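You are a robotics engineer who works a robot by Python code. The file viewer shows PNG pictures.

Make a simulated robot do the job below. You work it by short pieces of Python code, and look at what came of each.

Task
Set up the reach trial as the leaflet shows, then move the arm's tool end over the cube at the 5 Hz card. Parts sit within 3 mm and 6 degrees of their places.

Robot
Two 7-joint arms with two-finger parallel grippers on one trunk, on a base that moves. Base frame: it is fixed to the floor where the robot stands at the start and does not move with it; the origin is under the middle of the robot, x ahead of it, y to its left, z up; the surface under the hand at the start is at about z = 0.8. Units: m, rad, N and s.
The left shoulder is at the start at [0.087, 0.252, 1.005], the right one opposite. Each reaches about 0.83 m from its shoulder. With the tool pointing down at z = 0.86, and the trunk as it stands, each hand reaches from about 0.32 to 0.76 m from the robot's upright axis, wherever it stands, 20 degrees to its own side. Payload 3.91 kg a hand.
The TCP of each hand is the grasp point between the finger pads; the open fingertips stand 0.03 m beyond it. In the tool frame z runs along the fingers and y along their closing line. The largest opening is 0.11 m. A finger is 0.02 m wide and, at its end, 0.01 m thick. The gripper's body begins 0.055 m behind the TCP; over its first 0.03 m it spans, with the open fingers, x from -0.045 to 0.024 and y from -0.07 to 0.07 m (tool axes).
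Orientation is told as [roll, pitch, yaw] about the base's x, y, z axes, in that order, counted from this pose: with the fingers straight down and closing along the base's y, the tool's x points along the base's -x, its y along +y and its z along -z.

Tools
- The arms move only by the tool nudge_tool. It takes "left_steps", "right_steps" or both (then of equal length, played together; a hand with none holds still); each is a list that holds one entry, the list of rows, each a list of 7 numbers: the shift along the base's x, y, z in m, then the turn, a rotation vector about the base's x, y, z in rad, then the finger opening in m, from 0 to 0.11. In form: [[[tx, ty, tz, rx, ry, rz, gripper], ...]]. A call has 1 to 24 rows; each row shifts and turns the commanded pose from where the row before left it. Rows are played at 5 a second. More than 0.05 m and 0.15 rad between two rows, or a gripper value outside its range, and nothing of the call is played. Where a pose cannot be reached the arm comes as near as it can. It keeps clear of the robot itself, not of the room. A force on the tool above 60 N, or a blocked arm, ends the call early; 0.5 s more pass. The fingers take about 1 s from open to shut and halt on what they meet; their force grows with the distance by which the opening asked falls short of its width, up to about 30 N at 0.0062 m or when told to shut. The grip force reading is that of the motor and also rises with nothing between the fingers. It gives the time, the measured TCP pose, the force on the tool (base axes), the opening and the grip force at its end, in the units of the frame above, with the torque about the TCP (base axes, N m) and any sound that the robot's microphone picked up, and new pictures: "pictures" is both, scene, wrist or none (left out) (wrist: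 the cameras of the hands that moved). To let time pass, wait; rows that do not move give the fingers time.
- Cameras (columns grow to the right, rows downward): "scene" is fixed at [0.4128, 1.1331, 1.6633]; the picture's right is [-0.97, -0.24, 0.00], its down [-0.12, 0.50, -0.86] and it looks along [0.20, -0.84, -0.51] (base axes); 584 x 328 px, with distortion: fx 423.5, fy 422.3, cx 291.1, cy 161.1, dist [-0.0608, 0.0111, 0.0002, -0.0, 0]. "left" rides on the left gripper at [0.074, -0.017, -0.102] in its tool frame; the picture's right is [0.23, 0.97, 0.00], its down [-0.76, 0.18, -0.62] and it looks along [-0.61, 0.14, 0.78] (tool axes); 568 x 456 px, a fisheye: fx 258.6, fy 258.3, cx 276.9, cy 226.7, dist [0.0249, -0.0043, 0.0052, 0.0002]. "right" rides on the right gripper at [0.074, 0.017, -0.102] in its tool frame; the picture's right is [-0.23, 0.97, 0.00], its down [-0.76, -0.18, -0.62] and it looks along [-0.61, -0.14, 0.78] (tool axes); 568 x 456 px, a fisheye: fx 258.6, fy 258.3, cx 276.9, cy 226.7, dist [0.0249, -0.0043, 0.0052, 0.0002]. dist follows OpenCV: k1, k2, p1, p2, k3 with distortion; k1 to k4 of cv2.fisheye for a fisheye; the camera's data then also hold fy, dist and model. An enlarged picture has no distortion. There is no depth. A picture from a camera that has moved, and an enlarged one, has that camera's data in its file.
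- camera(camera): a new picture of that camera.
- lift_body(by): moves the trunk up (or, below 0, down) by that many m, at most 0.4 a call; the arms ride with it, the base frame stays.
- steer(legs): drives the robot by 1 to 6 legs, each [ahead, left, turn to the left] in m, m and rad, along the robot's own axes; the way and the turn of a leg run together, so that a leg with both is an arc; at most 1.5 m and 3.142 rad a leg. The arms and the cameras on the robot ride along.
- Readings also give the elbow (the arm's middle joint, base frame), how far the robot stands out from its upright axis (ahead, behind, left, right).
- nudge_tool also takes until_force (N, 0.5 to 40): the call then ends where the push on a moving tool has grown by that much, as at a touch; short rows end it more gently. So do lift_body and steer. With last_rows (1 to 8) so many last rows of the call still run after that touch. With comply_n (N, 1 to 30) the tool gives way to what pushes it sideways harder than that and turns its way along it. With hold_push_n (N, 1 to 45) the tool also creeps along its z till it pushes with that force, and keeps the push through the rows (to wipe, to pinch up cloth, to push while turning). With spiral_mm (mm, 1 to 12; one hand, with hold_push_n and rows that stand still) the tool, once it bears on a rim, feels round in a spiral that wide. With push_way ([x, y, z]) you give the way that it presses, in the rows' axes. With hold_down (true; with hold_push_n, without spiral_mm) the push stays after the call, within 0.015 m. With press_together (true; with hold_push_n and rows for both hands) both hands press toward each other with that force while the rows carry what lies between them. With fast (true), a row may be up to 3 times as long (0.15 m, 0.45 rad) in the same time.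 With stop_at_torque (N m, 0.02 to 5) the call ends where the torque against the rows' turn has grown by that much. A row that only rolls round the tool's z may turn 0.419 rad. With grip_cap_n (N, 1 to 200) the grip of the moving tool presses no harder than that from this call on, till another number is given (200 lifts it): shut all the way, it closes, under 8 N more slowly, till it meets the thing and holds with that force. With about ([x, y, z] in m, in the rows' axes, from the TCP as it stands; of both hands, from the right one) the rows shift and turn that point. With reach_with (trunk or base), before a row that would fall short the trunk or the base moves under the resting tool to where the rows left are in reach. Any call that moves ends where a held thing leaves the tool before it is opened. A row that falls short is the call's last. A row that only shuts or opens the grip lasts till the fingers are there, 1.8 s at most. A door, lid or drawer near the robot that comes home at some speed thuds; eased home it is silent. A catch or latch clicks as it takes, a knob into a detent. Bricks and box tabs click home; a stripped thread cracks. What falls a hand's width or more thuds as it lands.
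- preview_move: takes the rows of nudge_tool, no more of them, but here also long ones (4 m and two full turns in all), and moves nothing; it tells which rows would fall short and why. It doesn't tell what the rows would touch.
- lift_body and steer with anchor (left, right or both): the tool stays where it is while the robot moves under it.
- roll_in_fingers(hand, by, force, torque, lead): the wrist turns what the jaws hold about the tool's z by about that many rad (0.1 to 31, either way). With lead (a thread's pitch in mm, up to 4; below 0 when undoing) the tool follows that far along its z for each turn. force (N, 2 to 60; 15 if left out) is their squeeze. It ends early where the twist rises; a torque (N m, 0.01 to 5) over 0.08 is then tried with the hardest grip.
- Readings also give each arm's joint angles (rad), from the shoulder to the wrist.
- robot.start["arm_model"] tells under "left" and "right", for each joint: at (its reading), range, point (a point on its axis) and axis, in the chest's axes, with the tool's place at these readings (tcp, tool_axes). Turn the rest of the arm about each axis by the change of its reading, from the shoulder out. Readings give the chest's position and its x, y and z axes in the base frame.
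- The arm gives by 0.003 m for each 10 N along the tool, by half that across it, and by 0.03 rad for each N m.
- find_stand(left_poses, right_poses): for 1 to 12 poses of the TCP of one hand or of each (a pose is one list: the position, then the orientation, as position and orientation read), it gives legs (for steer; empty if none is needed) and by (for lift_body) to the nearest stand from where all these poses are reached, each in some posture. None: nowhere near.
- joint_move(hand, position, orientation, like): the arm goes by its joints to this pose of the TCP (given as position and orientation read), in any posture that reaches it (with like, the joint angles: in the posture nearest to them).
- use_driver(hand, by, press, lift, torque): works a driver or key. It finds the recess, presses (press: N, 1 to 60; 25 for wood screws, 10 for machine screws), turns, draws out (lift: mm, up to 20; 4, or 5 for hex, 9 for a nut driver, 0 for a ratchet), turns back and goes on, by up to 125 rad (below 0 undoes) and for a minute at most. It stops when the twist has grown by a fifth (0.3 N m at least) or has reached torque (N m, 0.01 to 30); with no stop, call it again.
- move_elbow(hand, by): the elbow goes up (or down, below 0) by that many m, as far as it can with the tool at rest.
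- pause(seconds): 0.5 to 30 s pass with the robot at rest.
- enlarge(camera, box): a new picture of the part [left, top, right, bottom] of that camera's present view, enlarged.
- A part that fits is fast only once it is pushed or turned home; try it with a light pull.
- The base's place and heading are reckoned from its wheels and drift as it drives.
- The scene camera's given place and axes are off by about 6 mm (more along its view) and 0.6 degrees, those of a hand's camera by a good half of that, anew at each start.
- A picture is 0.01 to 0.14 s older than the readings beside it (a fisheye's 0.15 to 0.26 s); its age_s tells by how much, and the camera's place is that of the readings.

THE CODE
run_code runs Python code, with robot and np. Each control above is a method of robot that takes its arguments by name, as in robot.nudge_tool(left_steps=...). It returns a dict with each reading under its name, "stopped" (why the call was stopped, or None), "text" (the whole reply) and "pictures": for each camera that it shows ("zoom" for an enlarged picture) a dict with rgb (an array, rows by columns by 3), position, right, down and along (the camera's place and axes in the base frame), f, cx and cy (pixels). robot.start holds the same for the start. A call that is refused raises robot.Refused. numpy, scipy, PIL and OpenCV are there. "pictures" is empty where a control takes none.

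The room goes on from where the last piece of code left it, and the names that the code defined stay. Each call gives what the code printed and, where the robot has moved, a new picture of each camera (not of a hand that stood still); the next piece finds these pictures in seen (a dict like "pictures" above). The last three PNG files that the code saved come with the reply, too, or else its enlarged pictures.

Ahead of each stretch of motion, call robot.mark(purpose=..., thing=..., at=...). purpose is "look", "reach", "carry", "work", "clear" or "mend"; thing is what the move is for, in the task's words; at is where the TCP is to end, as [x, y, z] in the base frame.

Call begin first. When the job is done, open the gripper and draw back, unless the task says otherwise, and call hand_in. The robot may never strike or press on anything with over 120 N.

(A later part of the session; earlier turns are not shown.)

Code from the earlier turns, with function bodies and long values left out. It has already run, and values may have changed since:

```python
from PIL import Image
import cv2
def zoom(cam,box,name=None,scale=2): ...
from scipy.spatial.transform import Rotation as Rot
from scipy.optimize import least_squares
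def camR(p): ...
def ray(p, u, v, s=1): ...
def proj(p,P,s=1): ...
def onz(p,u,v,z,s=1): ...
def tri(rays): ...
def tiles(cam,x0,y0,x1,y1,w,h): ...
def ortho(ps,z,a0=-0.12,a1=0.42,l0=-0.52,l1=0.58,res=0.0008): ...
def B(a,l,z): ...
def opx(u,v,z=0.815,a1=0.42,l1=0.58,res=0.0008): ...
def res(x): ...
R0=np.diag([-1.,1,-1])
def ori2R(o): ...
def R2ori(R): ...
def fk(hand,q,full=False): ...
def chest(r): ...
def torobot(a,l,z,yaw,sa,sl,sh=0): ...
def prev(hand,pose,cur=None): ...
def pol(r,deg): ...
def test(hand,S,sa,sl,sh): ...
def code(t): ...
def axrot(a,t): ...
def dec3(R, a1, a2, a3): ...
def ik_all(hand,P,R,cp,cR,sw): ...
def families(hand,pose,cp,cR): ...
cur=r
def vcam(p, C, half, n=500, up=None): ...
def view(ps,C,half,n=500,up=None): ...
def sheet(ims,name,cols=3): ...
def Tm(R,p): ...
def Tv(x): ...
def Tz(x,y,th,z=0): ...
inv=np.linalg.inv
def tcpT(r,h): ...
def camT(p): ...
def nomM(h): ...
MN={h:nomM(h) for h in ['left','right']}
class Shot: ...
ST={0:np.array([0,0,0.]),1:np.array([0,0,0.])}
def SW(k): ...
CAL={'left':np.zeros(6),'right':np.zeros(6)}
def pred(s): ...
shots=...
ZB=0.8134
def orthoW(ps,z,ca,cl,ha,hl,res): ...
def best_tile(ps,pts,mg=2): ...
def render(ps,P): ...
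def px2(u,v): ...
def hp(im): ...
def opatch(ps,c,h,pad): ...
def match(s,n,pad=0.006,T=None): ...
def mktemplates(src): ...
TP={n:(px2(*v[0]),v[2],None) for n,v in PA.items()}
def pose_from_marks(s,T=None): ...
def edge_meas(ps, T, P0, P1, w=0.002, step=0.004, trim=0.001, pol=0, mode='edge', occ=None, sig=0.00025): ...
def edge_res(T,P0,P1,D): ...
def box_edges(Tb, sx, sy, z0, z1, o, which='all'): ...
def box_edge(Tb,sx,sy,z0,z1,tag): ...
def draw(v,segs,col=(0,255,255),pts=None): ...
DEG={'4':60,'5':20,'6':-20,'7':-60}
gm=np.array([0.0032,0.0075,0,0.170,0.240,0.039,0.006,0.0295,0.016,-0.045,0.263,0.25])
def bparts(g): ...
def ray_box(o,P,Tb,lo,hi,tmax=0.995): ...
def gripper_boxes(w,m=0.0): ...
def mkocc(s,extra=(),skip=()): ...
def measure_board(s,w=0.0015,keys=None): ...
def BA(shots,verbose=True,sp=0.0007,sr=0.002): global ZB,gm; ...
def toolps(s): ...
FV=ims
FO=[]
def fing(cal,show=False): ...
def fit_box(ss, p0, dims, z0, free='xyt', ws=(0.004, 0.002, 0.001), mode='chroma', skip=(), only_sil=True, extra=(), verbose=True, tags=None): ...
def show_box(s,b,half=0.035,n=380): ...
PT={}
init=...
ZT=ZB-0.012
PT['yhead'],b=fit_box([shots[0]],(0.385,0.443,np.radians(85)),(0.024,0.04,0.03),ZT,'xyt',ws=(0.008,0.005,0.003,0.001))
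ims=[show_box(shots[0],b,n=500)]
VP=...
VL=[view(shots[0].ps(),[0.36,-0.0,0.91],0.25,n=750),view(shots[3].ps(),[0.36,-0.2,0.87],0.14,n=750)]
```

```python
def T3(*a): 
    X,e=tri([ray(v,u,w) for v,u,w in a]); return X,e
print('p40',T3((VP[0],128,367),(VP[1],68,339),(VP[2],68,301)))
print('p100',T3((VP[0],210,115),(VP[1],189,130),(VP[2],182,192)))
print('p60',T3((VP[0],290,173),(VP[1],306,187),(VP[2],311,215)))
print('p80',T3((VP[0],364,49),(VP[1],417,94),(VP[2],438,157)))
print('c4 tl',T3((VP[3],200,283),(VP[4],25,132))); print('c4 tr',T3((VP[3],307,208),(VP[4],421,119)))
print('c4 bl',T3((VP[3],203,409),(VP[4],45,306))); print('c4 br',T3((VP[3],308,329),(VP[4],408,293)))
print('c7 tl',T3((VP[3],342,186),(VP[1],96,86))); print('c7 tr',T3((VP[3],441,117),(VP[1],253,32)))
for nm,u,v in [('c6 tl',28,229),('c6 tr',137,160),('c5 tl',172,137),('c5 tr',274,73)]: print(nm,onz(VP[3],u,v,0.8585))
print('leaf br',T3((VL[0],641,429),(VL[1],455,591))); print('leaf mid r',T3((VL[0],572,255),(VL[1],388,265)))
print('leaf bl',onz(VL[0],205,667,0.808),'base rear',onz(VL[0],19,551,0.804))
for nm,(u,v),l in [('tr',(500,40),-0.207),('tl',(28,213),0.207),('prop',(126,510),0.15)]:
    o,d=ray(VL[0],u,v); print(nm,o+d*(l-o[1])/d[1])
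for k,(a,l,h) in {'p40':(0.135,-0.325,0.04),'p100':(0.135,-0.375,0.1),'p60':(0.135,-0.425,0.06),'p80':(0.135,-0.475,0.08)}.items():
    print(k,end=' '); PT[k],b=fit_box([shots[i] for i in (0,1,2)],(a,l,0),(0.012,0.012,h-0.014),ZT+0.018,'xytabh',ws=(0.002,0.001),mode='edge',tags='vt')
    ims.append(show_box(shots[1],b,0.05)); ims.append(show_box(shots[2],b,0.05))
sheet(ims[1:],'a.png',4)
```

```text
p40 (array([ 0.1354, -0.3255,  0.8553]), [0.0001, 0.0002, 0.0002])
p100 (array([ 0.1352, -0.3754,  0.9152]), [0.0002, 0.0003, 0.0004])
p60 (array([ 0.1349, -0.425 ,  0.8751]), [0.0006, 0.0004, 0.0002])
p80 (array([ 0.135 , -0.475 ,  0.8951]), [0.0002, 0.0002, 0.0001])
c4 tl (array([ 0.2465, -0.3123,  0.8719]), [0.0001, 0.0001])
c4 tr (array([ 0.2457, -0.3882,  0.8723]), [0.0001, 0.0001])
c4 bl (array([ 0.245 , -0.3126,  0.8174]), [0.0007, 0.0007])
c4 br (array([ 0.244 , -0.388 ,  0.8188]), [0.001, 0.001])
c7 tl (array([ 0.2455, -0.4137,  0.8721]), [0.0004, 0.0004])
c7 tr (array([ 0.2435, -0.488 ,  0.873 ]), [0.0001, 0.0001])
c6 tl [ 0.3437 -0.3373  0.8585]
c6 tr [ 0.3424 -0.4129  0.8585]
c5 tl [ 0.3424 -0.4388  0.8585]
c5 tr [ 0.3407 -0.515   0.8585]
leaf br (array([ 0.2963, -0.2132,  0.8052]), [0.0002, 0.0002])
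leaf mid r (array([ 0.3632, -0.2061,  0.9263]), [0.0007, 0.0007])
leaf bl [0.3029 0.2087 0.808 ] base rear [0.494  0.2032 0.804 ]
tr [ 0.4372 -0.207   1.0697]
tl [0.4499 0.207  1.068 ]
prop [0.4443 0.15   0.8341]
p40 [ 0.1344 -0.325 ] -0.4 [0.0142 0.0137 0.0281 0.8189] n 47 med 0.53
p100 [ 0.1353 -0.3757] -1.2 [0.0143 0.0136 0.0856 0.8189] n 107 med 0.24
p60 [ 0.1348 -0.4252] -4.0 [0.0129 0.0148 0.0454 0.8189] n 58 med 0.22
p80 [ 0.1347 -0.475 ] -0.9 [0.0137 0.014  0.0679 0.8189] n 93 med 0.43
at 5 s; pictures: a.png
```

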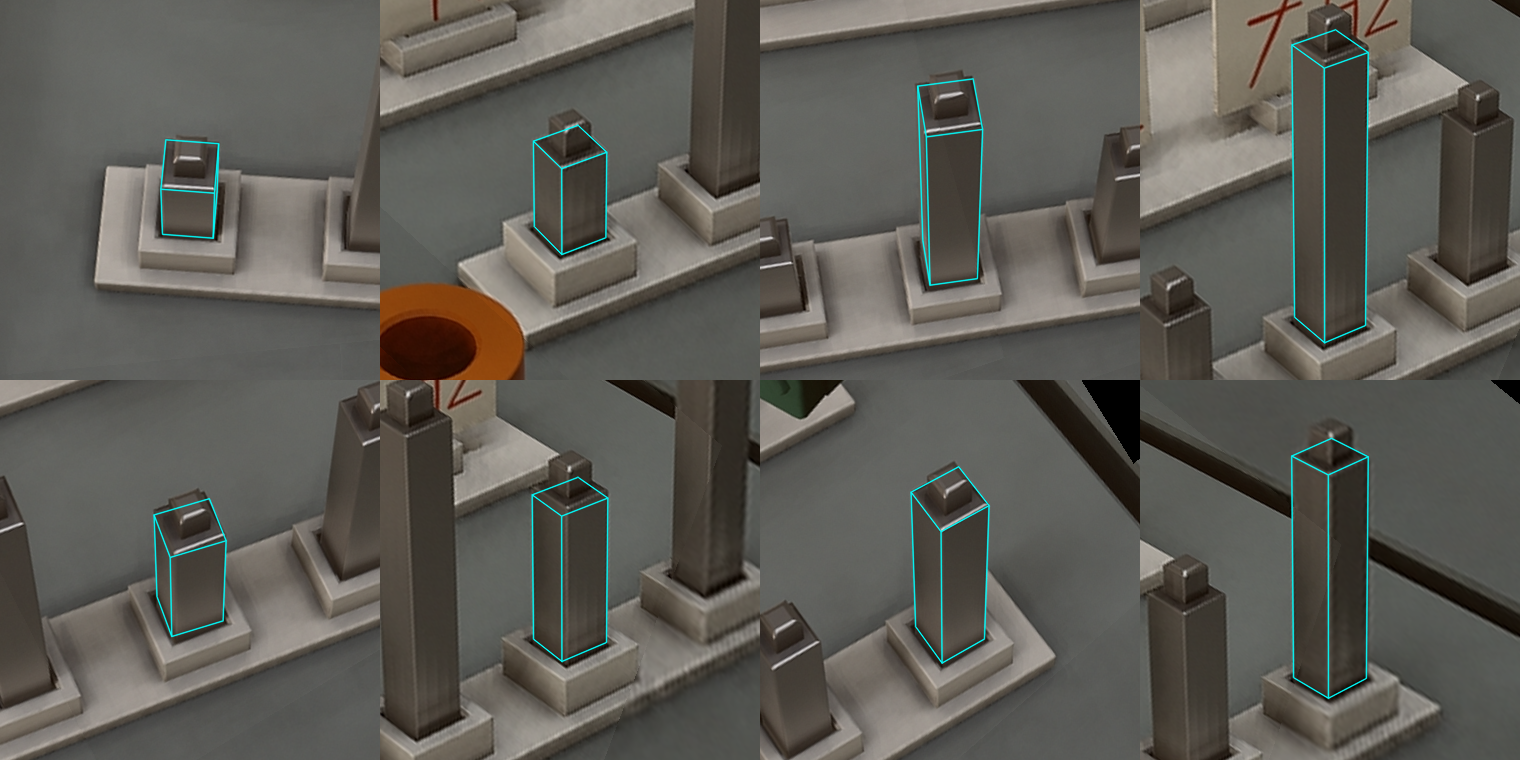

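```python
STAND=1
def Rw(psi,tilt=0): return axrot(np.array([0,0,1.]),np.radians(psi))@axrot(np.array([0,1.,0]),-np.radians(tilt))@R0
def PW(a,l,z,psi,tilt=0): return Tm(Rw(psi,tilt),[a,l,z])
def MC(h): return MN[h]@Tv(CAL[h])
def tcpW(h,r=None): return SW(STAND)@tcpT(r or cur,h)
def desc(T):
    e=np.degrees(Rot.from_matrix(T[:3,:3]@R0).as_euler('xyz')); return 'a %.4f l %.4f z %.4f roll %.2f pitch %.2f psi %.2f'%(*T[:3,3],*e)
s=shots[3]; pf=dict(robot.start['pictures']['right']); M=MC('right'); pf.update(position=M[:3,3],right=M[:3,0],down=M[:3,1],along=M[:3,2])
for u,v in [(63,412),(85,345),(530,385),(488,297),(89,335),(478,245)]:
    o,d=ray(pf,u,v); print((u,v),o+d*(0.024-o[0])/d[0])
def boxpts(lo,hi,st=0.006):
    ax=[np.linspace(lo[i],hi[i],max(2,int(np.ceil((hi[i]-lo[i])/st))+1)) for i in range(3)]
    G=np.stack(np.meshgrid(*ax,indexing='ij'),-1).reshape(-1,3); return G[(np.isclose(G,lo)|np.isclose(G,hi)).any(1)]
def gcloud(h,w):
    sg=1 if h=='right' else -1; d={}
    d['body']=np.vstack([boxpts([-0.026,-0.072,-0.085],[0.026,0.072,-0.055]),boxpts([-0.046,-0.072,-0.085],[-0.026,0.072,-0.055]),boxpts([-0.047,-0.078,-0.125],[0.03,0.078,-0.085]),boxpts([-0.045,-0.045,-0.16],[0.045,0.045,-0.125],0.01),boxpts([-0.06,-0.06,-0.25],[0.06,0.06,-0.16],0.015)])
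    d['cam']=np.vstack([boxpts([0.066,sg*0.02-0.022,-0.135],[0.112,sg*0.02+0.022,-0.092]),boxpts([0.03,-0.015+sg*0.01,-0.15],[0.07,0.015+sg*0.01,-0.12])])
    d['fing']=np.vstack([boxpts(lo,hi,0.004) for lo,hi in gripper_boxes(w)[1:]])
    return d
def bx(a,l,yaw,sx,sy,z0,z1): return (Tz(a,l,np.radians(yaw)),np.array([-sx/2,-sy/2,z0]),np.array([sx/2,sy/2,z1]))
SC={}
SC['table']=bx(0.22,0,0,0.62,3,0.77,ZT); SC['board']=bx(0.11,0,0,0.31,0.5,ZT,ZB); SC['wall']=bx(0.60,0,0,0.1,3,0,2)
for k,dg in DEG.items():
    SC['F'+k]=bx(*pol(0.17,dg),dg,0.038,0.038,ZB,ZB+0.007); SC['S'+k]=bx(*pol(0.235,dg),dg,0.028,0.028,ZB,ZB+0.016)
SC['toybase']=bx(0,0,0,0.052,0.052,ZB,0.912); SC['toyup']=bx(0,-0.055,0,0.032,0.11,0.885,0.91); SC['toyel']=bx(0,-0.11,0,0.044,0.044,0.885,0.932)
SC['toyfore']=bx(0,-0.16,0,0.026,0.1,0.91,0.93); SC['toyring']=bx(0,-0.21,0,0.038,0.038,0.91,0.931); SC['knob']=bx(0,-0.162,0,0.019,0.019,0.93,0.953)
th=np.arctan2(0.441-0.297,1.07-0.805)
SC['leaf']=(Tz(0.30,-0.002,np.radians(-0.9),0.805)@Tm(axrot(np.array([0,1.,0]),th),[0,0,0]),np.array([0,-0.212,0]),np.array([0.006,0.212,0.303]))
SC['leafbase']=bx(0.40,0,0,0.2,0.424,ZT,ZT+0.005); SC['leafprop']=bx(0.43,0,0,0.1,0.32,ZT,0.95)
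SC['prack']=bx(0.135,-0.4,0,0.036,0.2,ZT,0.818); SC['crack']=bx(0.285,-0.4,0,0.12,0.2,ZT,0.817)
for k,l,h in [('p40',-0.325,0.04),('p100',-0.375,0.1),('p60',-0.425,0.06),('p80',-0.475,0.08)]: SC[k]=bx(0.135,l,0,0.014,0.014,0.807,0.815+h)
for k,a,l in [('c4',0.245,-0.35),('c7',0.245,-0.45),('c6',0.325,-0.35),('c5',0.325,-0.45)]: SC[k]=bx(a,l,0,0.003,0.076,0.81,0.8725)
for k in PT:
    if k[0]!='p': x=PT[k]; SC[k]=bx(x[0],x[1],np.degrees(x[2]),x[3],x[4],ZT,ZT+x[5])
SC['probe']=bx(0.125,0.45,0,0.02,0.02,ZT,0.915); SC['pstand']=bx(0.125,0.45,0,0.036,0.036,ZT,0.842); SC['sleeve']=bx(0.39,0.305,0,0.028,0.028,ZT,0.83)
def sdf(P,b):
    Ti=inv(b[0]); Q=P@Ti[:3,:3].T+Ti[:3,3]; d=np.maximum(b[1]-Q,Q-b[2])
    return np.linalg.norm(np.maximum(d,0),axis=1)+np.minimum(d.max(1),0)
def clear(h,Ts,ws,skip=(),held=None,lim=0.02):
    out={}
    if np.isscalar(ws): ws=[ws]*len(Ts)
    cache={}
    for i,(T,w) in enumerate(zip(Ts,ws)):
        w=round(w,3)
        if w not in cache:
            cache[w]=gcloud(h,w)
            if held is not None: cache[w]['held']=held
        for part,P in cache[w].items():
            Pw=P@T[:3,:3].T+T[:3,3]; c=Pw.mean(0); rad=np.linalg.norm(Pw-c,axis=1).max()
            for k,b in SC.items():
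                if k in skip or sdf(c[None],b)[0]>rad+lim: continue
                d=sdf(Pw,b).min()
                if d<lim and d<out.get((part,k),(9,))[0]: out[part,k]=(d,i)
    return {p+'/'+k:(round(float(d)*1000,1),i) for (p,k),(d,i) in sorted(out.items(),key=lambda t:t[1][0])}
from scipy.spatial.transform import Slerp
def path(T0_,wps,w0,rc=0.03,vmax=0.046,wmax=0.14,nmin=1,ease=True):
    # wps: list of (T,opening). returns poses and openings for rows
    Ts=[T0_]+[t for t,_ in wps]; W=[w0]+[w for _,w in wps]
    rs=Rot.from_matrix([t[:3,:3] for t in Ts]); P=np.array([t[:3,3] for t in Ts])
    seg=np.array([max(np.linalg.norm(P[i+1]-P[i]),(rs[i+1]*rs[i].inv()).magnitude()*vmax/wmax,1e-5) for i in range(len(wps))]); S=np.r_[0,np.cumsum(seg)]
    u=np.linspace(0,S[-1],600); du=u[1]
    rv=np.vstack([np.zeros(3),np.cumsum([(rs[i+1]*rs[i].inv()).as_rotvec() for i in range(len(wps))],0)])
    Q=Slerp(S,rs)(np.minimum(u,S[-1])).as_quat()
    for i in range(1,len(Q)):
        if Q[i]@Q[i-1]<0: Q[i]*=-1
    A=np.hstack([np.stack([np.interp(u,S,P[:,j]) for j in range(3)],1),Q,np.interp(u,S,W)[:,None]])
    k=min(int(rc/du),290)
    if k>0 and len(wps)>1:
        Ap=np.vstack([2*A[0]-A[k:0:-1],A,2*A[-1]-A[-2:-k-2:-1]]); A=np.stack([np.convolve(Ap[:,j],np.ones(2*k+1)/(2*k+1),'valid') for j in range(8)],1)
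    R=Rot.from_quat(A[:,3:7]); c=np.r_[0,np.cumsum(np.maximum(np.linalg.norm(np.diff(A[:,:3],axis=0),axis=1),(R[1:]*R[:-1].inv()).magnitude()*vmax/wmax)+1e-9)]
    n=nmin
    while True:
        v=np.ones(n)
        if ease and n>=3: v[0]=0.6; v[-1]=0.4
        if ease and n>=5: v[-2]=0.8
        if c[-1]/v.sum()<=vmax: break
        n+=1
    cs=np.cumsum(v)/v.sum()*c[-1]; Ai=np.stack([np.interp(cs,c,A[:,j]) for j in range(8)],1)
    return [Tm(Rot.from_quat(a[3:7]).as_matrix(),a[:3]) for a in Ai],[float(np.clip(a[7],0,0.11)) for a in Ai]
def rows(T0_,Ts,ws):
    Rb=inv(SW(STAND))[:3,:3]; out=[]; p=T0_
    for T,w in zip(Ts,ws):
        out.append([*map(float,Rb@(T[:3,3]-p[:3,3])),*map(float,Rb@Rot.from_matrix(T[:3,:3]@p[:3,:3].T).as_rotvec()),float(w)]); p=T
    return out
def pv(h,Ts,T0_=None):
    T0_=tcpW(h) if T0_ is None else T0_
    return robot.preview_move(**{h+'_steps':[rows(T0_,Ts,[0.05]*len(Ts))]})['text']
print(desc(tcpW('right')),'|',desc(tcpW('left')))
seq=[PW(0.009,-0.375,1.0,3),PW(0.009,-0.375,0.84,3),PW(0.009,-0.375,0.98,3),PW(*pol(.17,-20),0.98,-20),PW(*pol(.17,-20),0.85,-20),PW(*pol(.17,-20),0.98,-20),PW(0.36,-0.3,0.97,49,20),PW(0.375,-0.29,0.84,49,20),PW(0.36,-0.3,0.97,49,20),PW(*pol(.17,20),0.97,20,20),PW(*pol(.17,20),0.85,20,20)]
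print(pv('right',seq))
for psi,tl in [(49.5,0),(49.5,10),(49.5,20),(-40.5,0),(-40.5,-15),(139.5,0),(139.5,-15)]:
    T=PW(0.385,-0.282,ZT+0.017,psi,tl)@Tz(0,0,0,-0.024); print(psi,tl,clear('right',[T,Tz(0,0,0,0.03)@T,Tz(0,0,0,0.06)@T],0.045,skip=['ycube'],lim=0.03))
```

```text
(63, 412) [ 0.024  -0.0519 -0.1002]
(85, 345) [ 0.024  -0.0532 -0.0787]
(530, 385) [ 0.024   0.0535 -0.0996]
(488, 297) [ 0.024   0.0539 -0.0777]
(89, 335) [ 0.024  -0.0533 -0.0751]
(478, 245) [ 0.024   0.0604 -0.0621]
a 0.1711 l -0.1085 z 1.1531 roll -0.06 pitch 0.11 psi 23.10 | a -0.0769 l 0.2089 z 1.1135 roll -0.11 pitch 0.23 psi 22.93
every row is in reach
49.5 0 {'body/leaf': (-2.9, 1), 'fing/table': (11.0, 0), 'fing/leaf': (28.2, 1), 'fing/crack': (28.9, 0)}
49.5 10 {'body/leaf': (-0.4, 0), 'fing/table': (9.2, 0), 'fing/crack': (27.2, 0), 'body/c6': (28.5, 0)}
49.5 20 {'fing/table': (7.6, 0), 'body/leaf': (13.1, 0), 'body/c6': (14.3, 0), 'cam/c4': (20.3, 0), 'fing/crack': (24.9, 0), 'fing/c6': (25.5, 0), 'cam/c6': (29.2, 0)}
-40.5 0 {'body/leaf': (-2.9, 2), 'cam/leaf': (4.2, 0), 'fing/crack': (9.2, 0), 'fing/table': (11.0, 0), 'fing/c6': (20.2, 0), 'body/c6': (24.4, 0), 'fing/leaf': (29.0, 2)}
-40.5 -15 {'cam/leaf': (2.9, 0), 'fing/crack': (8.3, 0), 'fing/table': (8.4, 0), 'body/leaf': (13.8, 0), 'fing/c6': (22.5, 0), 'body/wall': (28.0, 0), 'body/c6': (29.6, 0)}
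139.5 0 {'body/leaf': (-3.0, 1), 'fing/crack': (9.2, 0), 'fing/table': (11.0, 0), 'fing/c6': (20.2, 0), 'body/c6': (24.4, 0), 'fing/leaf': (29.0, 2)}
139.5 -15 {'body/leaf': (-3.0, 2), 'fing/table': (8.4, 0), 'fing/crack': (9.0, 0), 'body/leafprop': (11.5, 0), 'fing/leaf': (12.6, 2), 'fing/c6': (16.3, 0), 'body/c6': (19.5, 0)}
at 5 s; pictures: scene
```

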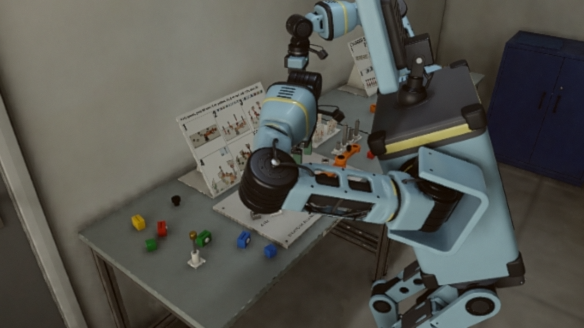

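```python
def gcloud(h,w):
    sg=1 if h=='right' else -1; d={}; hw=max(0.058,w/2+0.02)
    d['body']=np.vstack([boxpts([-0.026,-hw,-0.085],[0.026,hw,-0.055]),boxpts([-0.046,-0.058,-0.085],[-0.026,0.058,-0.055]),boxpts([-0.047,-0.058,-0.125],[0.028,0.058,-0.085]),boxpts([-0.045,-0.045,-0.16],[0.045,0.045,-0.125],0.01),boxpts([-0.06,-0.06,-0.25],[0.06,0.06,-0.16],0.015)])
    d['cam']=np.vstack([boxpts([0.066,sg*0.02-0.022,-0.135],[0.112,sg*0.02+0.022,-0.092]),boxpts([0.03,-0.015+sg*0.01,-0.15],[0.07,0.015+sg*0.01,-0.12])])
    d['fing']=np.vstack([boxpts(lo,hi,0.004) for lo,hi in gripper_boxes(w)[1:]])
    return d
OPEN={'left':0.11,'right':0.11}
def rep(r,h):
    print('stopped:',r['stopped'],'|',desc(tcpW(h,r)),'| F',r[h+'_wrist_force'],'Tq',r[h+'_wrist_torque'],'w',r[h+'_grip_width'],'gf',r[h+'_grip_force'],'\n  q',r[h+'_joint angles'],'elbow',np.round((SW(STAND)@np.r_[r[h+'_elbow'],1])[:3],3))
    for ln in r['text'].split('\n'):
        if not any(ln.startswith(k) for k in ('time','left_','right_','trunk','robot x','stands','chest')): print('  >>',ln)
def dense(T0_,Ts,ws,w0,k=3):
    o=[];wo=[]; p=T0_; pw=w0
    for T,w in zip(Ts,ws):
        sl=Slerp([0,1],Rot.from_matrix([p[:3,:3],T[:3,:3]]))
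        for t in np.arange(1,k+1)/k: o.append(Tm(sl(t).as_matrix(),p[:3,3]*(1-t)+T[:3,3]*t)); wo.append(pw*(1-t)+w*t)
        p=T; pw=w
    return o,wo
def plan(h,wps,T0_=None,skip=(),held=None,wreal=None,**kw):
    T0_=tcpW(h) if T0_ is None else T0_
    Ts,ws=path(T0_,wps,OPEN[h],**kw)
    D,wd=dense(T0_,Ts,ws,OPEN[h])
    c=clear(h,D,wd if wreal is None else wreal,skip,held)
    R_=rows(T0_,Ts,ws)
    t=robot.preview_move(**{h+'_steps':[R_[:24]]})['text']
    print(len(R_),'rows;',t,'; clearance',c)
    return dict(h=h,rows=R_,ok='every row' in t,minc=min([v[0] for v in c.values()]+[99]),Ts=Ts)
def run(p,force=False,minc=3,**kw):
    global cur
    if not force and (not p['ok'] or p['minc']<minc): print('NOT RUN'); return None
    h=p['h']; R_=p['rows']
    for i in range(0,len(R_),24):
        cur=robot.nudge_tool(**{h+'_steps':[R_[i:i+24]]},**kw)
        if cur['stopped']: break
    OPEN[h]=R_[-1][6]; rep(cur,h); return cur
def mark(purpose,thing,T):
    robot.mark(purpose=purpose,thing=thing,at=[round(float(x),4) for x in (inv(SW(STAND))@T)[:3,3]])
def look(h,pts,half=0.035,marks=True,name='',w=None):
    p=robot.camera(camera=h)['pictures'][h]
    s=Shot(h,[p],STAND,name); s.T=pred(s); s.w=cur[h+'_grip_width'] if w is None else w; s.m=0.002; s.raw=p
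    pw=s.ps()[0]; tl=[]
    def add(C,hf):
        C=np.array(C,float); uv=proj(pw,C)[0]
        if not(8<uv[0]<560 and 8<uv[1]<448): return
        cs=proj(pw,C+hf*np.vstack([np.eye(3),-np.eye(3)])); r_=max(47,np.abs(cs-uv).max()*1.1)
        b=[uv[0]-r_,uv[1]-r_,uv[0]+r_,uv[1]+r_]; b=[int(max(0,b[0])),int(max(0,b[1])),int(min(568,b[2])),int(min(456,b[3]))]
        tl.append(robot.enlarge(camera=h,box=b)['pictures']['zoom'])
    for C in pts: add(C[:3],C[3] if len(C)>3 else half)
    s.tiles=[p]+tl; s.eo=[]
    if marks:
        occ=mkocc(s); vis=[]
        for n,(c,hh,_) in TP.items():
            cs=np.array([[c[0]+i*hh[0],c[1]+j*hh[1],ZB] for i in (-1,1) for j in (-1,1)]); uv=proj(pw,cs)
            if (uv.min(0)>4).all() and (uv.max(0)<[564,452]).all() and not any(occ(s.T[:3,3],q) for q in cs):
                vis.append(n); t=best_tile(s.ps()[1:],cs,30)
                if t is None or t['f']<700: add([*c,ZB],0.022); s.tiles=[p]+tl
        for k,b in bparts(gm).items():
            C=b[0][:3,3]+[0,0,0.005]
            if k!='B' and np.linalg.norm(C-s.T[:3,3])<0.33 and not occ(s.T[:3,3],C):
                t=best_tile(s.ps()[1:],C+0.02*np.vstack([np.eye(3)[:2],-np.eye(3)[:2]]),5)
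                if t is None or t['f']<700: add(C,0.028); s.tiles=[p]+tl
        s.vis=vis
    return s
def register(s,keys=None,verbose=True,sp=0.0008,sr=0.0018):
    Tp=pred(s); s.T=Tp.copy()
    for pad,w in ((0.008,0.002),(0.003,0.001)):
        s.obs={}
        for n in s.vis:
            m=match(s,n,pad)
            if m and m[1]>0.85: s.obs[n]=m[0]
        for ed in (False,True):
            s.eo=[]
            if ed: measure_board(s,w,keys)
            bp=bparts(gm)
            def f(x):
                T=Tp@Tv(x); r=[x[:3]/sp,x[3:]/sr]
                for n,d in s.obs.items(): r.append(np.cross(np.r_[TP[n][0],ZB]-T[:3,3],T[:3,:3]@d)/0.0001)
                for kk,tag,D in s.eo: r.append(edge_res(T,*box_edge(*bp[kk],tag),D)/0.0003)
                return np.concatenate(r)
            so=least_squares(f,np.zeros(6),loss='soft_l1',x_scale=0.001); s.T=Tp@Tv(so.x)
    s.Tt=s.T@inv(MC(s.cam))
    if verbose: print('reg',list(s.obs),sum(len(e[2]) for e in s.eo),'edges; med %.2f'%np.median(np.abs(so.fun[6:])) if len(so.fun)>6 else '','dev',np.round(so.x*1000,1),'\n  tool:',desc(s.Tt))
    return s
G=PW(0.0092,-0.3752,ZT+0.0395,3); mark('reach','red cube',G)
up=lambda T,dz:Tz(0,0,0,dz)@T
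p=plan('right',[(up(G,0.16),0.05),(up(G,0.05),0.05)],rc=0.06)
run(p)
```

```text
11 rows; every row is in reach ; clearance {}
stopped: None | a 0.0076 l -0.3794 z 0.8895 roll 0.11 pitch -0.17 psi 2.88 | F [1.0, 0.4, -0.2] Tq [0.04, -0.03, -0.02] w 0.0496 gf 0.1 
  q [1.201, 2.11, -1.353, 2.382, 1.475, -0.942, 0.702] elbow [-0.197 -0.526  1.263]
  >> right joints allow a turn about the tool's z of: [2.269, -3.665]
at 8 s; pictures: scene, right
```

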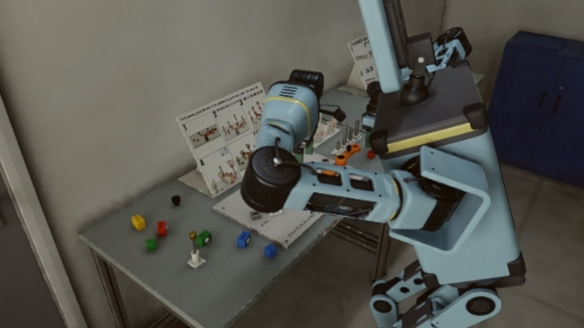

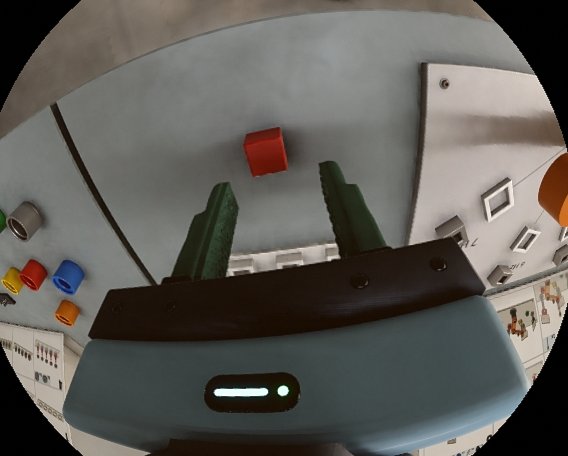

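```python
s=look('right',[[0.009,-0.375,0.815]],name='rc_h'); print(s.vis)
print('cam-derived',desc(s.T@inv(MC('right'))))
register(s)
x,b=fit_box([s],PT['rcube'][:3],(0.025,)*3,ZT,'xyt')
x2,b2=fit_box([s],PT['rcube'][:3],(0.025,)*3,ZT,'xytabh')
sheet([show_box(s,b,0.03,500),show_box(s,b2,0.03,500)],'a.png',2)
```

```text
[]
cam-derived a 0.0078 l -0.3780 z 0.8916 roll 0.19 pitch -0.24 psi 2.85
reg [] 2 edges; med 0.06 dev [-0.1 -0.1  0.1  0.2 -0.4 -0.3] 
  tool: a 0.0077 l -0.3781 z 0.8914 roll 0.16 pitch -0.22 psi 2.85
[ 0.0108 -0.3752] 2.0 [0.025  0.025  0.025  0.8009] n 6 med 0.01
[ 0.0105 -0.3752] 2.0 [0.0244 0.025  0.025  0.8009] n 9 med 0.00
at 8 s; pictures: a.png
```

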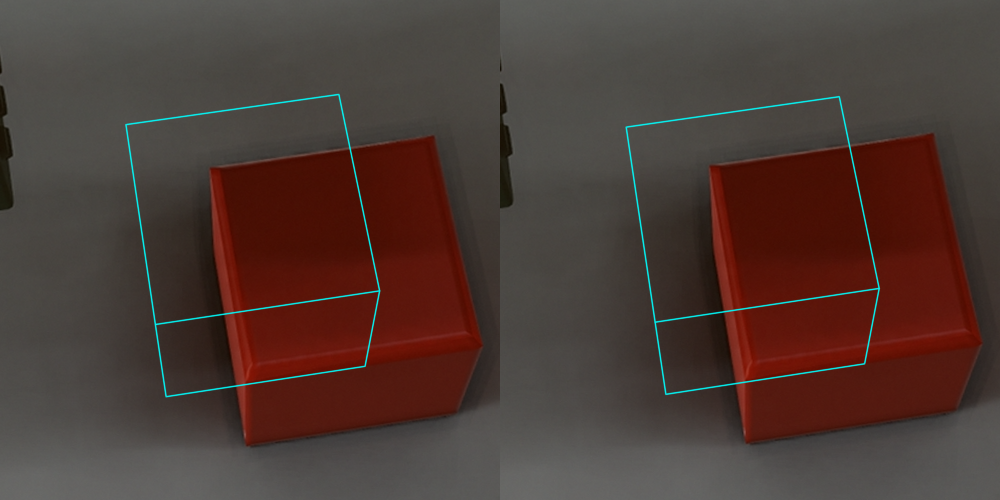

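```python
def overlay(s,name,keys=None,sc=2):
    p=s.ps()[0]; im=cv2.resize(p['rgb'],None,fx=sc,fy=sc,interpolation=cv2.INTER_CUBIC)
    for k,(T,lo,hi) in SC.items():
        if k in('table','wall') or (keys and k not in keys): continue
        Tb=T@Tz((lo[0]+hi[0])/2,(lo[1]+hi[1])/2,0)
        for tag,P0,P1,sil in box_edges(Tb,hi[0]-lo[0],hi[1]-lo[1],lo[2],hi[2],s.T[:3,3]):
            uv=proj(p,np.linspace(P0,P1,20),sc)
            if np.abs(uv).max()<3000: cv2.polylines(im,[(uv*16).astype(np.int32)],False,(0,255,255),1,cv2.LINE_AA,4)
    Image.fromarray(im).save(name)
overlay(s,'a.png'); print(cur['text']); print({a:b for a,b in s.raw.items() if a!='rgb'})
sl=look('left',[],name='L2'); print(sl.vis); register(sl); overlay(sl,'b.png')
```

```text
time: 8.2
left_position: [0.5987, 0.2163, 1.1148]
left_orientation: [0.0, 0.001, -0.001]
left_wrist_force: [-0.1, 0.0, -0.3]
left_wrist_torque: [0.0, -0.01, -0.01]
left_grip_width: 0.1103
left_grip_force: 0.1
left_joint angles: [2.255, 0.469, -1.325, 2.073, 1.939, -1.768, 1.669]
left_elbow: [0.6018, 0.5181, 1.2369]
right_position: [0.4479, -0.3554, 0.8895]
right_orientation: [0.002, -0.003, -0.353]
right_wrist_force: [1.0, 0.4, -0.2]
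right_wrist_torque: [0.04, -0.03, -0.02]
right_grip_width: 0.0496
right_grip_force: 0.1
right_joint angles: [1.201, 2.11, -1.353, 2.382, 1.475, -0.942, 0.702]
right_elbow: [0.2021, -0.4095, 1.2631]
right joints allow a turn about the tool's z of: [2.269, -3.665]
trunk travel left (down, up): [-0.413, 0.101]
robot x, y, heading: [0.2421, 0.1425, 0.002]
stands out: [0.435, 0.285, 0.443, 0.617]
chest position: [0.283, 0.1415, 1.1605]
chest axes: [[0.9041, -0.0011, -0.4274], [0.0012, 1.0, 0.0], [0.4274, -0.0005, 0.9041]]
{'position': array([ 0.3848, -0.3136,  0.9916]), 'right': array([0.5499, 0.8352, 0.0023]), 'down': array([ 0.6507, -0.4302,  0.6258]), 'along': array([ 0.5237, -0.3426, -0.78  ]), 'f': 258.6, 'cx': 276.9, 'cy': 226.7, 'fy': 258.3, 'dist': array([ 0.0249, -0.0043,  0.0052,  0.0002]), 'model': 'fisheye', 'age_s': 0.219}
['4', '6', '7', 'E', 'D', 'C', 'l6']
reg [] 20 edges; med 1.10 dev [ 0.4  0.2 -0.4 -0.7 -0.1  0.9] 
  tool: a -0.0796 l 0.2080 z 1.1150 roll -0.01 pitch 0.09 psi 22.97
at 8 s; pictures: a.png, b.png
```

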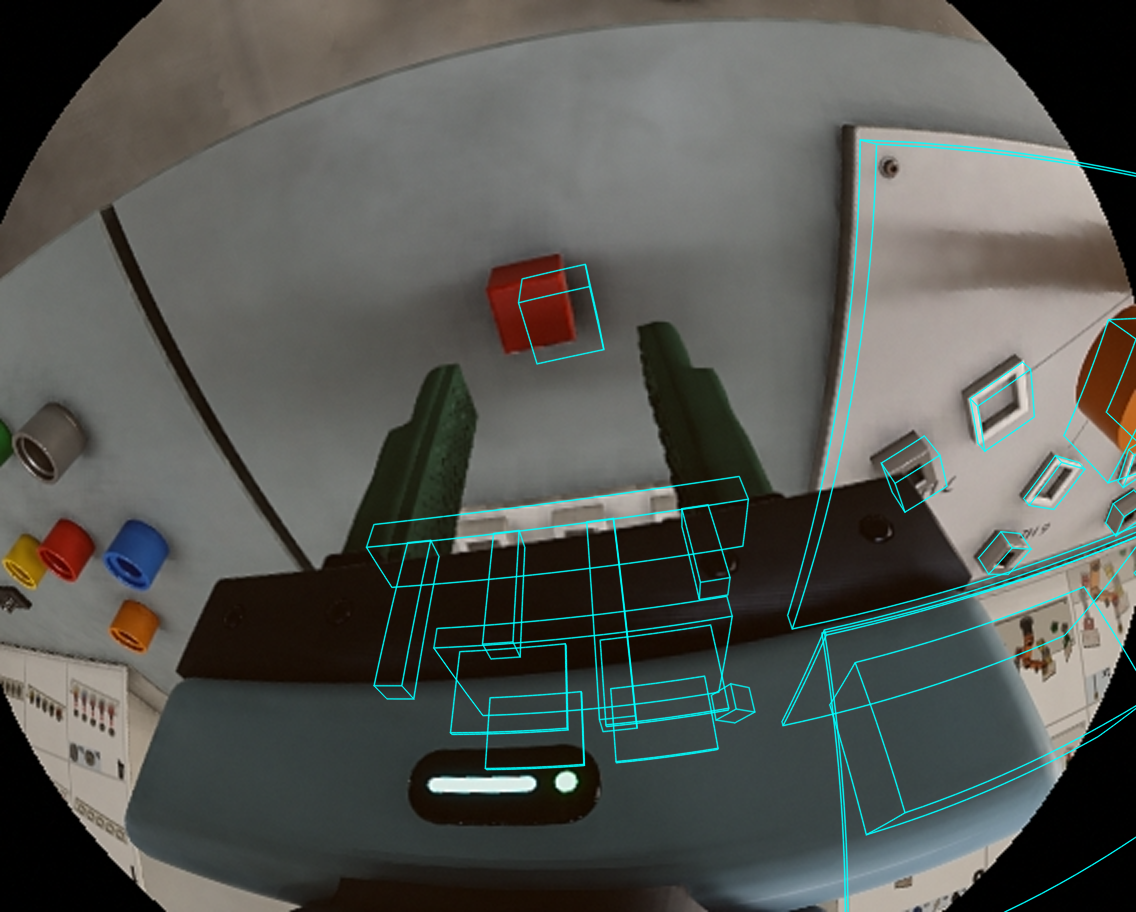

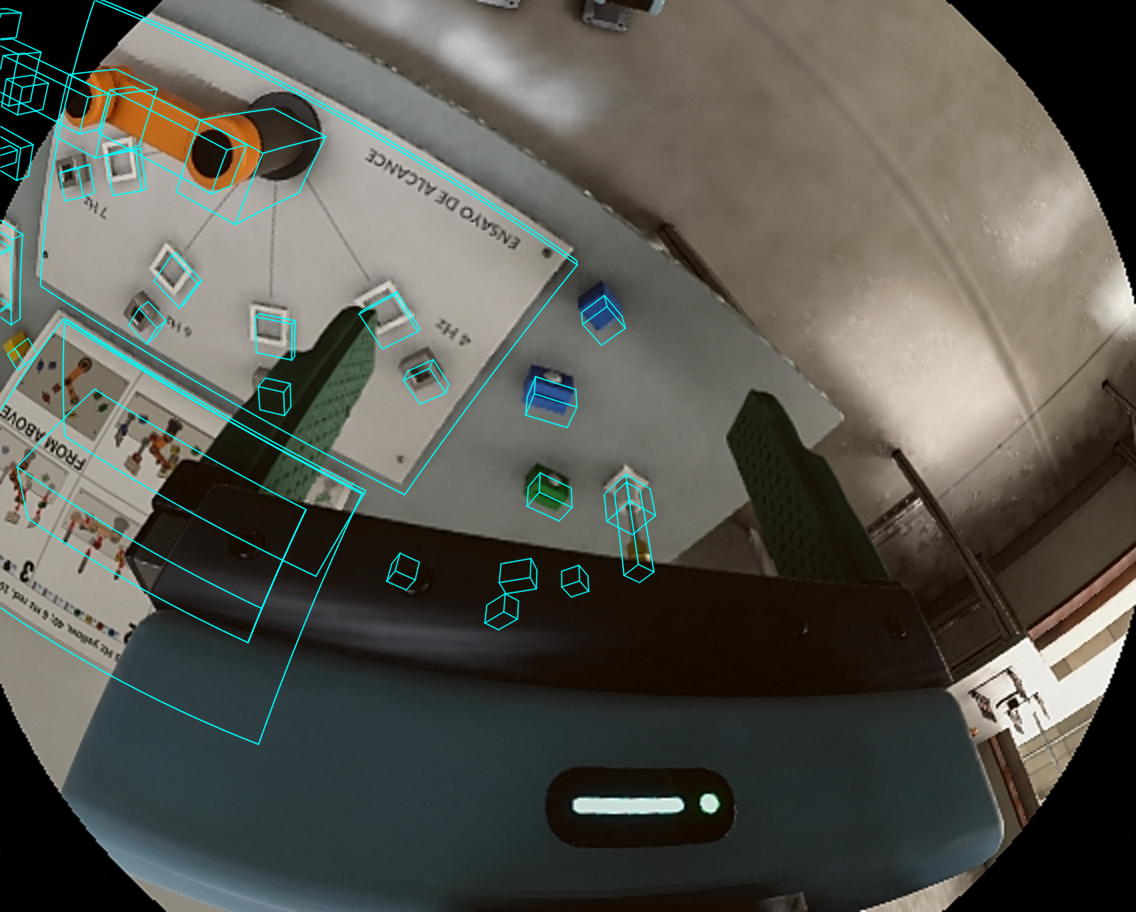

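```python
ST[11]=ST[1].copy(); ST[12]=ST[1].copy(); shots[3].stand=11; shots[4].stand=12
ST[1]=np.array([0.0,0.0,0.0])
s_old=s; s_old.T=pred(s_old); x,b=fit_box([s_old],PT['rcube'][:3],(0.025,)*3,ZT,'xyt')
cur=robot.pause(seconds=0.5); rep(cur,'right')
s=look('right',[[0.009,-0.375,0.815]],name='rc_h'); print('cam-derived',desc(s.T@inv(MC('right'))))
x,b=fit_box([s],PT['rcube'][:3],(0.025,)*3,ZT,'xyt')
sl=look('left',[],name='L2'); print(sl.vis); register(sl,sp=0.005,sr=0.005)
shots.append(sl); BA(shots); fing(CAL,True)
s.T=pred(s); x,b=fit_box([s],PT['rcube'][:3],(0.025,)*3,ZT,'xyt'); x2,b2=fit_box([s],x[:3],(0.025,)*3,ZT,'xytabh')
sheet([show_box(s,b,0.03,500),show_box(s,b2,0.03,500)],'a.png',2)
```

```text
[ 0.009  -0.3754] 6.2 [0.025  0.025  0.025  0.8009] n 26 med 1.14
stopped: None | a 0.0131 l -0.3698 z 0.8897 roll 0.11 pitch -0.17 psi 2.74 | F [-0.2, -0.6, -0.3] Tq [-0.03, 0.01, 0.02] w 0.0496 gf 0.0 
  q [1.201, 2.11, -1.353, 2.382, 1.475, -0.942, 0.702] elbow [-0.192 -0.516  1.263]
cam-derived a 0.0132 l -0.3684 z 0.8918 roll 0.19 pitch -0.24 psi 2.72
[ 0.0089 -0.375 ] 2.4 [0.025  0.025  0.025  0.8009] n 26 med 0.32
['4', '6', '7', 'E', 'D', 'C', 'l4', 'l5', 'l6']
reg ['4', '6', '7', 'E', 'D', 'C', 'l4', 'l5', 'l6'] 101 edges; med 0.30 dev [-1.1  0.5  0.5 -2.3  0.1 -1.5] 
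  tool: a -0.0711 l 0.2172 z 1.1146 roll -0.06 pitch -0.03 psi 22.95
med 0.23927917632390616 gm [ 0.      0.      0.      0.1701  0.235   0.0378  0.007   0.0278  0.0161 -0.0444  0.2641  0.2492] ZB 0.8128149552904551
{'left': array([-0.0018, -0.0023,  0.0026, -0.0019, -0.0036, -0.0031]), 'right': array([ 0.0001,  0.0012, -0.0015, -0.0001,  0.007 , -0.0009])} {0: array([-0.0013, -0.0006, -0.0015]), 1: array([ 0.0012, -0.0005, -0.0003]), 11: array([-0.0048, -0.0086, -0.0002]), 12: array([-0.0082, -0.011 , -0.0011])}
R0 [-0.4 -0.2  0.  -0.1 -0.  -1.8]
L0 [0.2 0.4 0.  0.  0.  0.1]
R1 [-0.  -0.1  0.1  0.5  0.4  0.3]
L1 [-0.  -0.1  0.1  0.3  0.3  0.3]
L2 [-0.   0.1 -0.2 -1.5 -0.4 -0.3]
finger dims off [-0.0003 -0.     -0.    ] [ 0.2  0.5  0.4  0.1 -0.5 -0.3 -0.3 -0.  -0.1 -0.1  0.2 -0.2 -0.2  0.5  0.   0.  -0.4 -0.1  0.4 -0.2  0.3 -0.1 -0.  -0.  -0.6 -0.  -0.1]
[ 0.01   -0.3756] 2.4 [0.025  0.025  0.025  0.8009] n 26 med 0.34
[ 0.0102 -0.3749] 2.0 [0.0256 0.0263 0.0248 0.8009] n 34 med 0.06
at 9 s; pictures: scene, a.png
```

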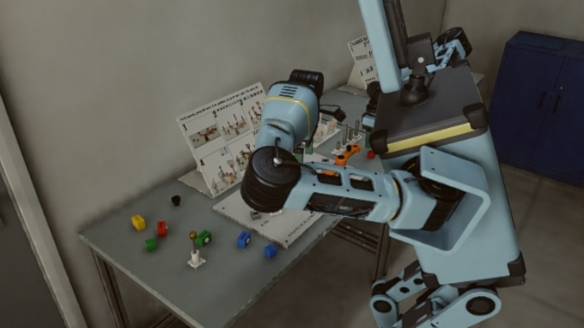

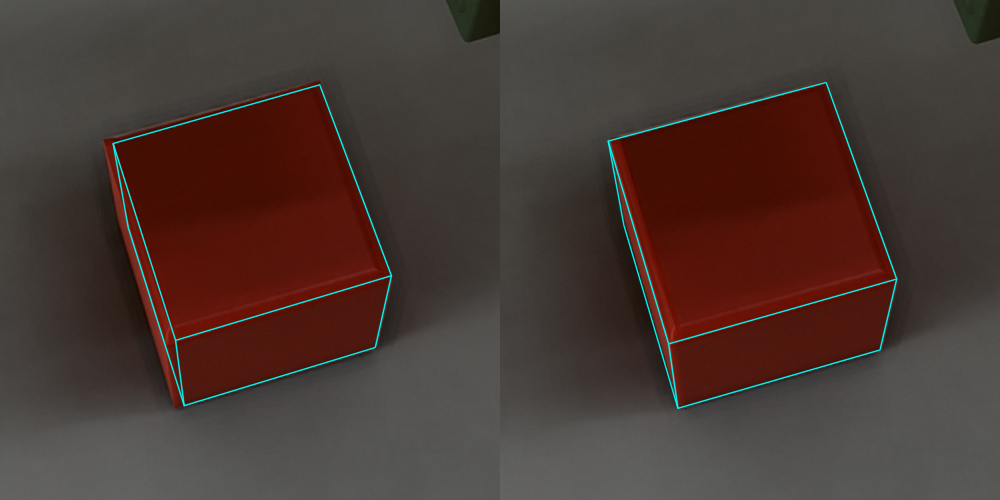

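```python
s_old.T=pred(s_old)
for ss in (s_old,s):
    for mode in ('chroma','edge'):
        x2,b2=fit_box([ss],x[:3],(0.026,0.026,0.025),ZT,'xytabh',mode=mode,ws=(0.002,0.001),only_sil=True)
x2,b2=fit_box([shots[i] for i in (0,1,2,3)]+[s],x[:3],(0.026,0.026,0.025),ZT,'xytabhz',ws=(0.002,0.001))
x2,b2=fit_box([shots[i] for i in (0,1,2,3,4,5)],PT['bcube'][:3],(0.026,0.026,0.025),ZT,'xytabhz',ws=(0.002,0.001),mode='edge')
def grid(v,Tb,z,sizes,cols=[(0,255,255),(255,0,255),(255,255,0)]):
    for sz,c in zip(sizes,cols):
        sx,sy=(sz,sz) if np.isscalar(sz) else sz
        draw(v,[box_edge(Tb,sx,sy,0,z,('t',i)) for i in range(4)],c)
    return v
bp=bparts(gm)
v1=grid(view(shots[3].ps(),bp['F6'][0][:3,3]+[0,0,0.005],0.024,700),bp['F6'][0],0.006,[0.027]); v2=grid(view(shots[3].ps(),bp['S7'][0][:3,3]+[0,0,0.012],0.018,700),bp['S7'][0],0.015,[0.015])
sheet([v1,v2],'a.png',2)
```

```text
[ 0.0102 -0.3755] 2.1 [0.0257 0.0263 0.0247 0.8009] n 34 med 0.07
[ 0.0102 -0.3756] 2.1 [0.0261 0.0262 0.0243 0.8009] n 34 med 0.07
[ 0.0102 -0.3749] 2.0 [0.0256 0.0263 0.0248 0.8009] n 34 med 0.05
[ 0.0102 -0.3751] 2.0 [0.026  0.0262 0.0244 0.8009] n 34 med 0.09
[ 0.0095 -0.3751] 1.9 [0.0255 0.0261 0.0238 0.8015] n 137 med 0.57
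[-0.019   0.2967] -14.8 [0.026  0.0258 0.0239 0.8016] n 143 med 0.49
at 9 s; pictures: a.png
```

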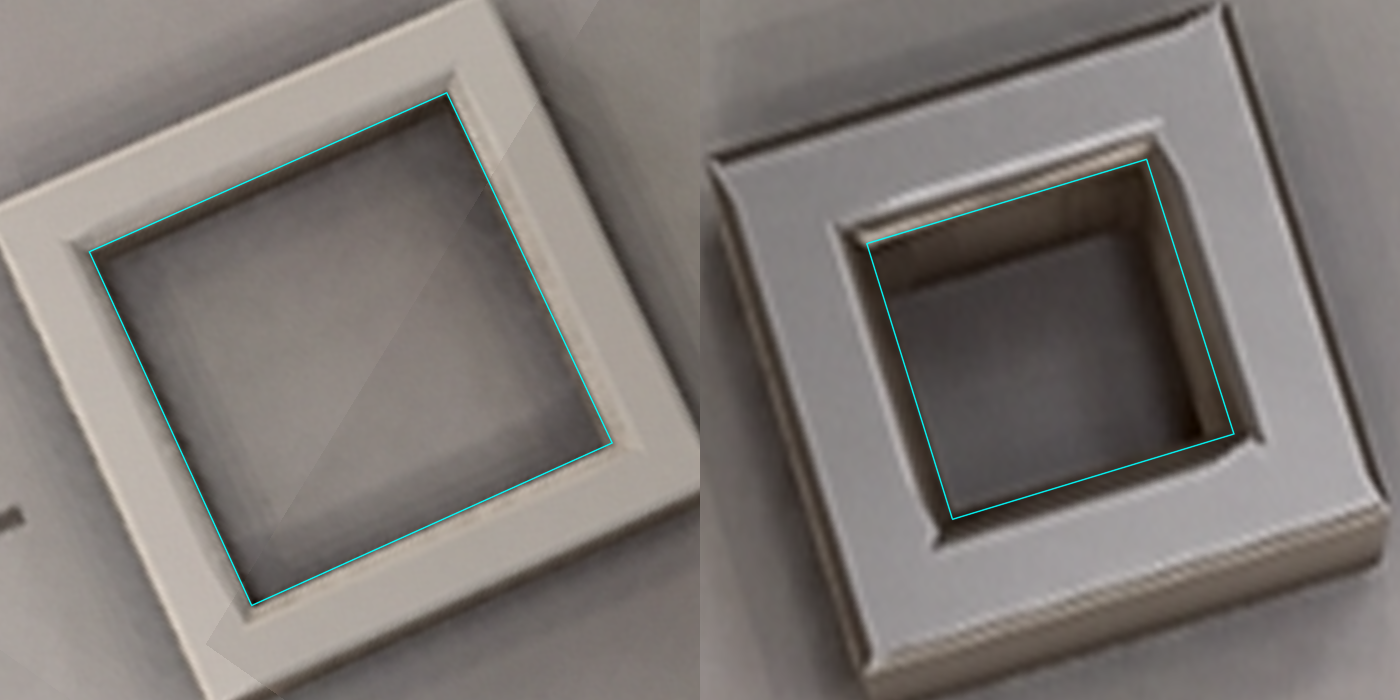

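```python
CU=(0.026,0.026,0.0248)
x,b=fit_box([s],x2[:3]*0+[0.0102,-0.375,0.035],CU,ZT,'xyt'); s.Tt=s.T@inv(MC('right'))
G=PW(x[0],x[1],ZT+0.0398,np.degrees(x[2]))
def addrows(p,ws): 
    p['rows']+= [[0,0,0,0,0,0,float(w)] for w in ws]; return p
p=plan('right',[(G,0.042)],T0_=s.Tt,skip=['rcube'],vmax=0.025)
run(addrows(p,[0.0]))
```

```text
[ 0.0102 -0.3749] 2.2 [0.026  0.026  0.0248 0.8009] n 31 med 0.74
4 rows; every row is in reach ; clearance {'fing/table': (9.8, 11)}
stopped: None | a 0.0096 l -0.3754 z 0.8396 roll -0.17 pitch 0.29 psi 2.10 | F [0.2, -0.5, 0.0] Tq [-0.05, 0.0, 0.03] w 0.0001 gf 22.5 
  q [1.143, 2.011, -1.463, 2.323, 1.319, -0.84, 0.792] elbow [-0.161 -0.521  1.243]
  >> right joints allow a turn about the tool's z of: [2.269, -3.84]
at 11 s; pictures: scene, right
```

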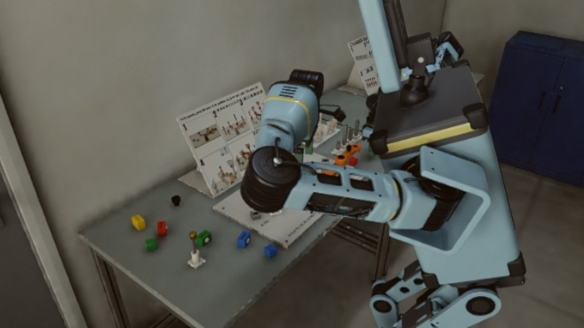

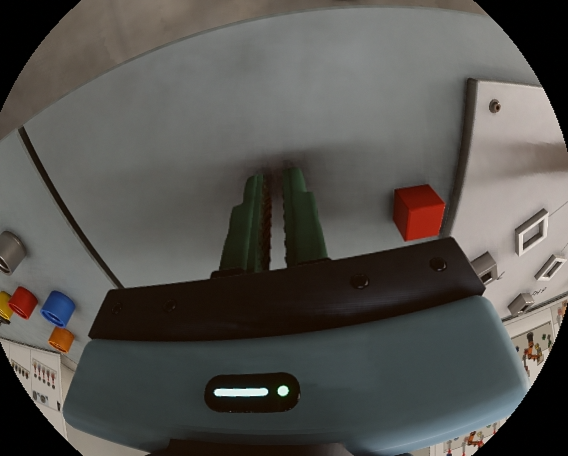

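```python
print(cur['text']); print(np.array(p['rows'])); print({a:b for a,b in seen['right'].items() if a!='rgb'})
s2=look('right',[[0.05,-0.28,0.815],[0.01,-0.375,0.82]],name='rc_2',marks=True); 
print('cam-derived',desc(s2.T@inv(MC('right'))), s2.vis)
print(onz(s2.ps()[0],419,203,ZT+0.026))
C=onz(s2.ps()[0],419,203,ZT+0.026)
v1=view(s2.ps(),C-[0,0,0.013],0.04,700)
v2=view(toolps(s2),[0,0,0.015],0.035,700,up=[0,0,-1.])
for sg in (-1,1):
    y=sg*0.001; c=[[0.01,y,-0.02],[0.01,y,0.03],[0.01,sg*0.01,0.03]]; draw(v2,[(c[0],c[1]),(c[1],c[2])])
sheet([v1,v2],'a.png',2); overlay(s2,'b.png')
```

```text
time: 10.5
left_position: [0.5989, 0.2162, 1.1148]
left_orientation: [0.0, 0.001, -0.001]
left_wrist_force: [0.0, 0.1, -1.1]
left_wrist_torque: [-0.02, -0.01, 0.0]
left_grip_width: 0.1103
left_grip_force: 0.0
left_joint angles: [2.257, 0.469, -1.325, 2.073, 1.939, -1.768, 1.669]
left_elbow: [0.6018, 0.5181, 1.2369]
right_position: [0.4419, -0.3583, 0.8396]
right_orientation: [-0.003, 0.005, -0.364]
right_wrist_force: [0.2, -0.5, 0.0]
right_wrist_torque: [-0.05, 0.0, 0.03]
right_grip_width: 0.0001
right_grip_force: 22.5
right_joint angles: [1.143, 2.011, -1.463, 2.323, 1.319, -0.84, 0.792]
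right_elbow: [0.2279, -0.4254, 1.2429]
right joints allow a turn about the tool's z of: [2.269, -3.84]
trunk travel left (down, up): [-0.413, 0.101]
robot x, y, heading: [0.2422, 0.1425, 0.002]
stands out: [0.436, 0.285, 0.443, 0.628]
chest position: [0.2832, 0.1414, 1.1604]
chest axes: [[0.904, -0.001, -0.4275], [0.0012, 1.0, 0.0], [0.4275, -0.0005, 0.904]]
[[-0.0012 -0.0008 -0.0102 -0.0003  0.001  -0.0018  0.0484]
 [-0.002  -0.0013 -0.017  -0.0005  0.0017 -0.003   0.0457]
 [-0.002  -0.0013 -0.017  -0.0005  0.0017 -0.003   0.0431]
 [-0.0008 -0.0005 -0.0068 -0.0002  0.0007 -0.0012  0.042 ]
 [ 0.      0.      0.      0.      0.      0.      0.    ]]
{'position': array([ 0.3802, -0.3175,  0.9413]), 'right': array([ 0.5586,  0.8294, -0.0046]), 'down': array([ 0.6527, -0.4361,  0.6195]), 'along': array([ 0.5118, -0.3491, -0.785 ]), 'f': 258.6, 'cx': 276.9, 'cy': 226.7, 'fy': 258.3, 'dist': array([ 0.0249, -0.0043,  0.0052,  0.0002]), 'model': 'fisheye', 'age_s': 0.203}
cam-derived a 0.0104 l -0.3757 z 0.8407 roll -0.10 pitch 0.30 psi 2.10 ['l7']
[ 0.0253 -0.2934  0.8269]
at 11 s; pictures: a.png, b.png
```

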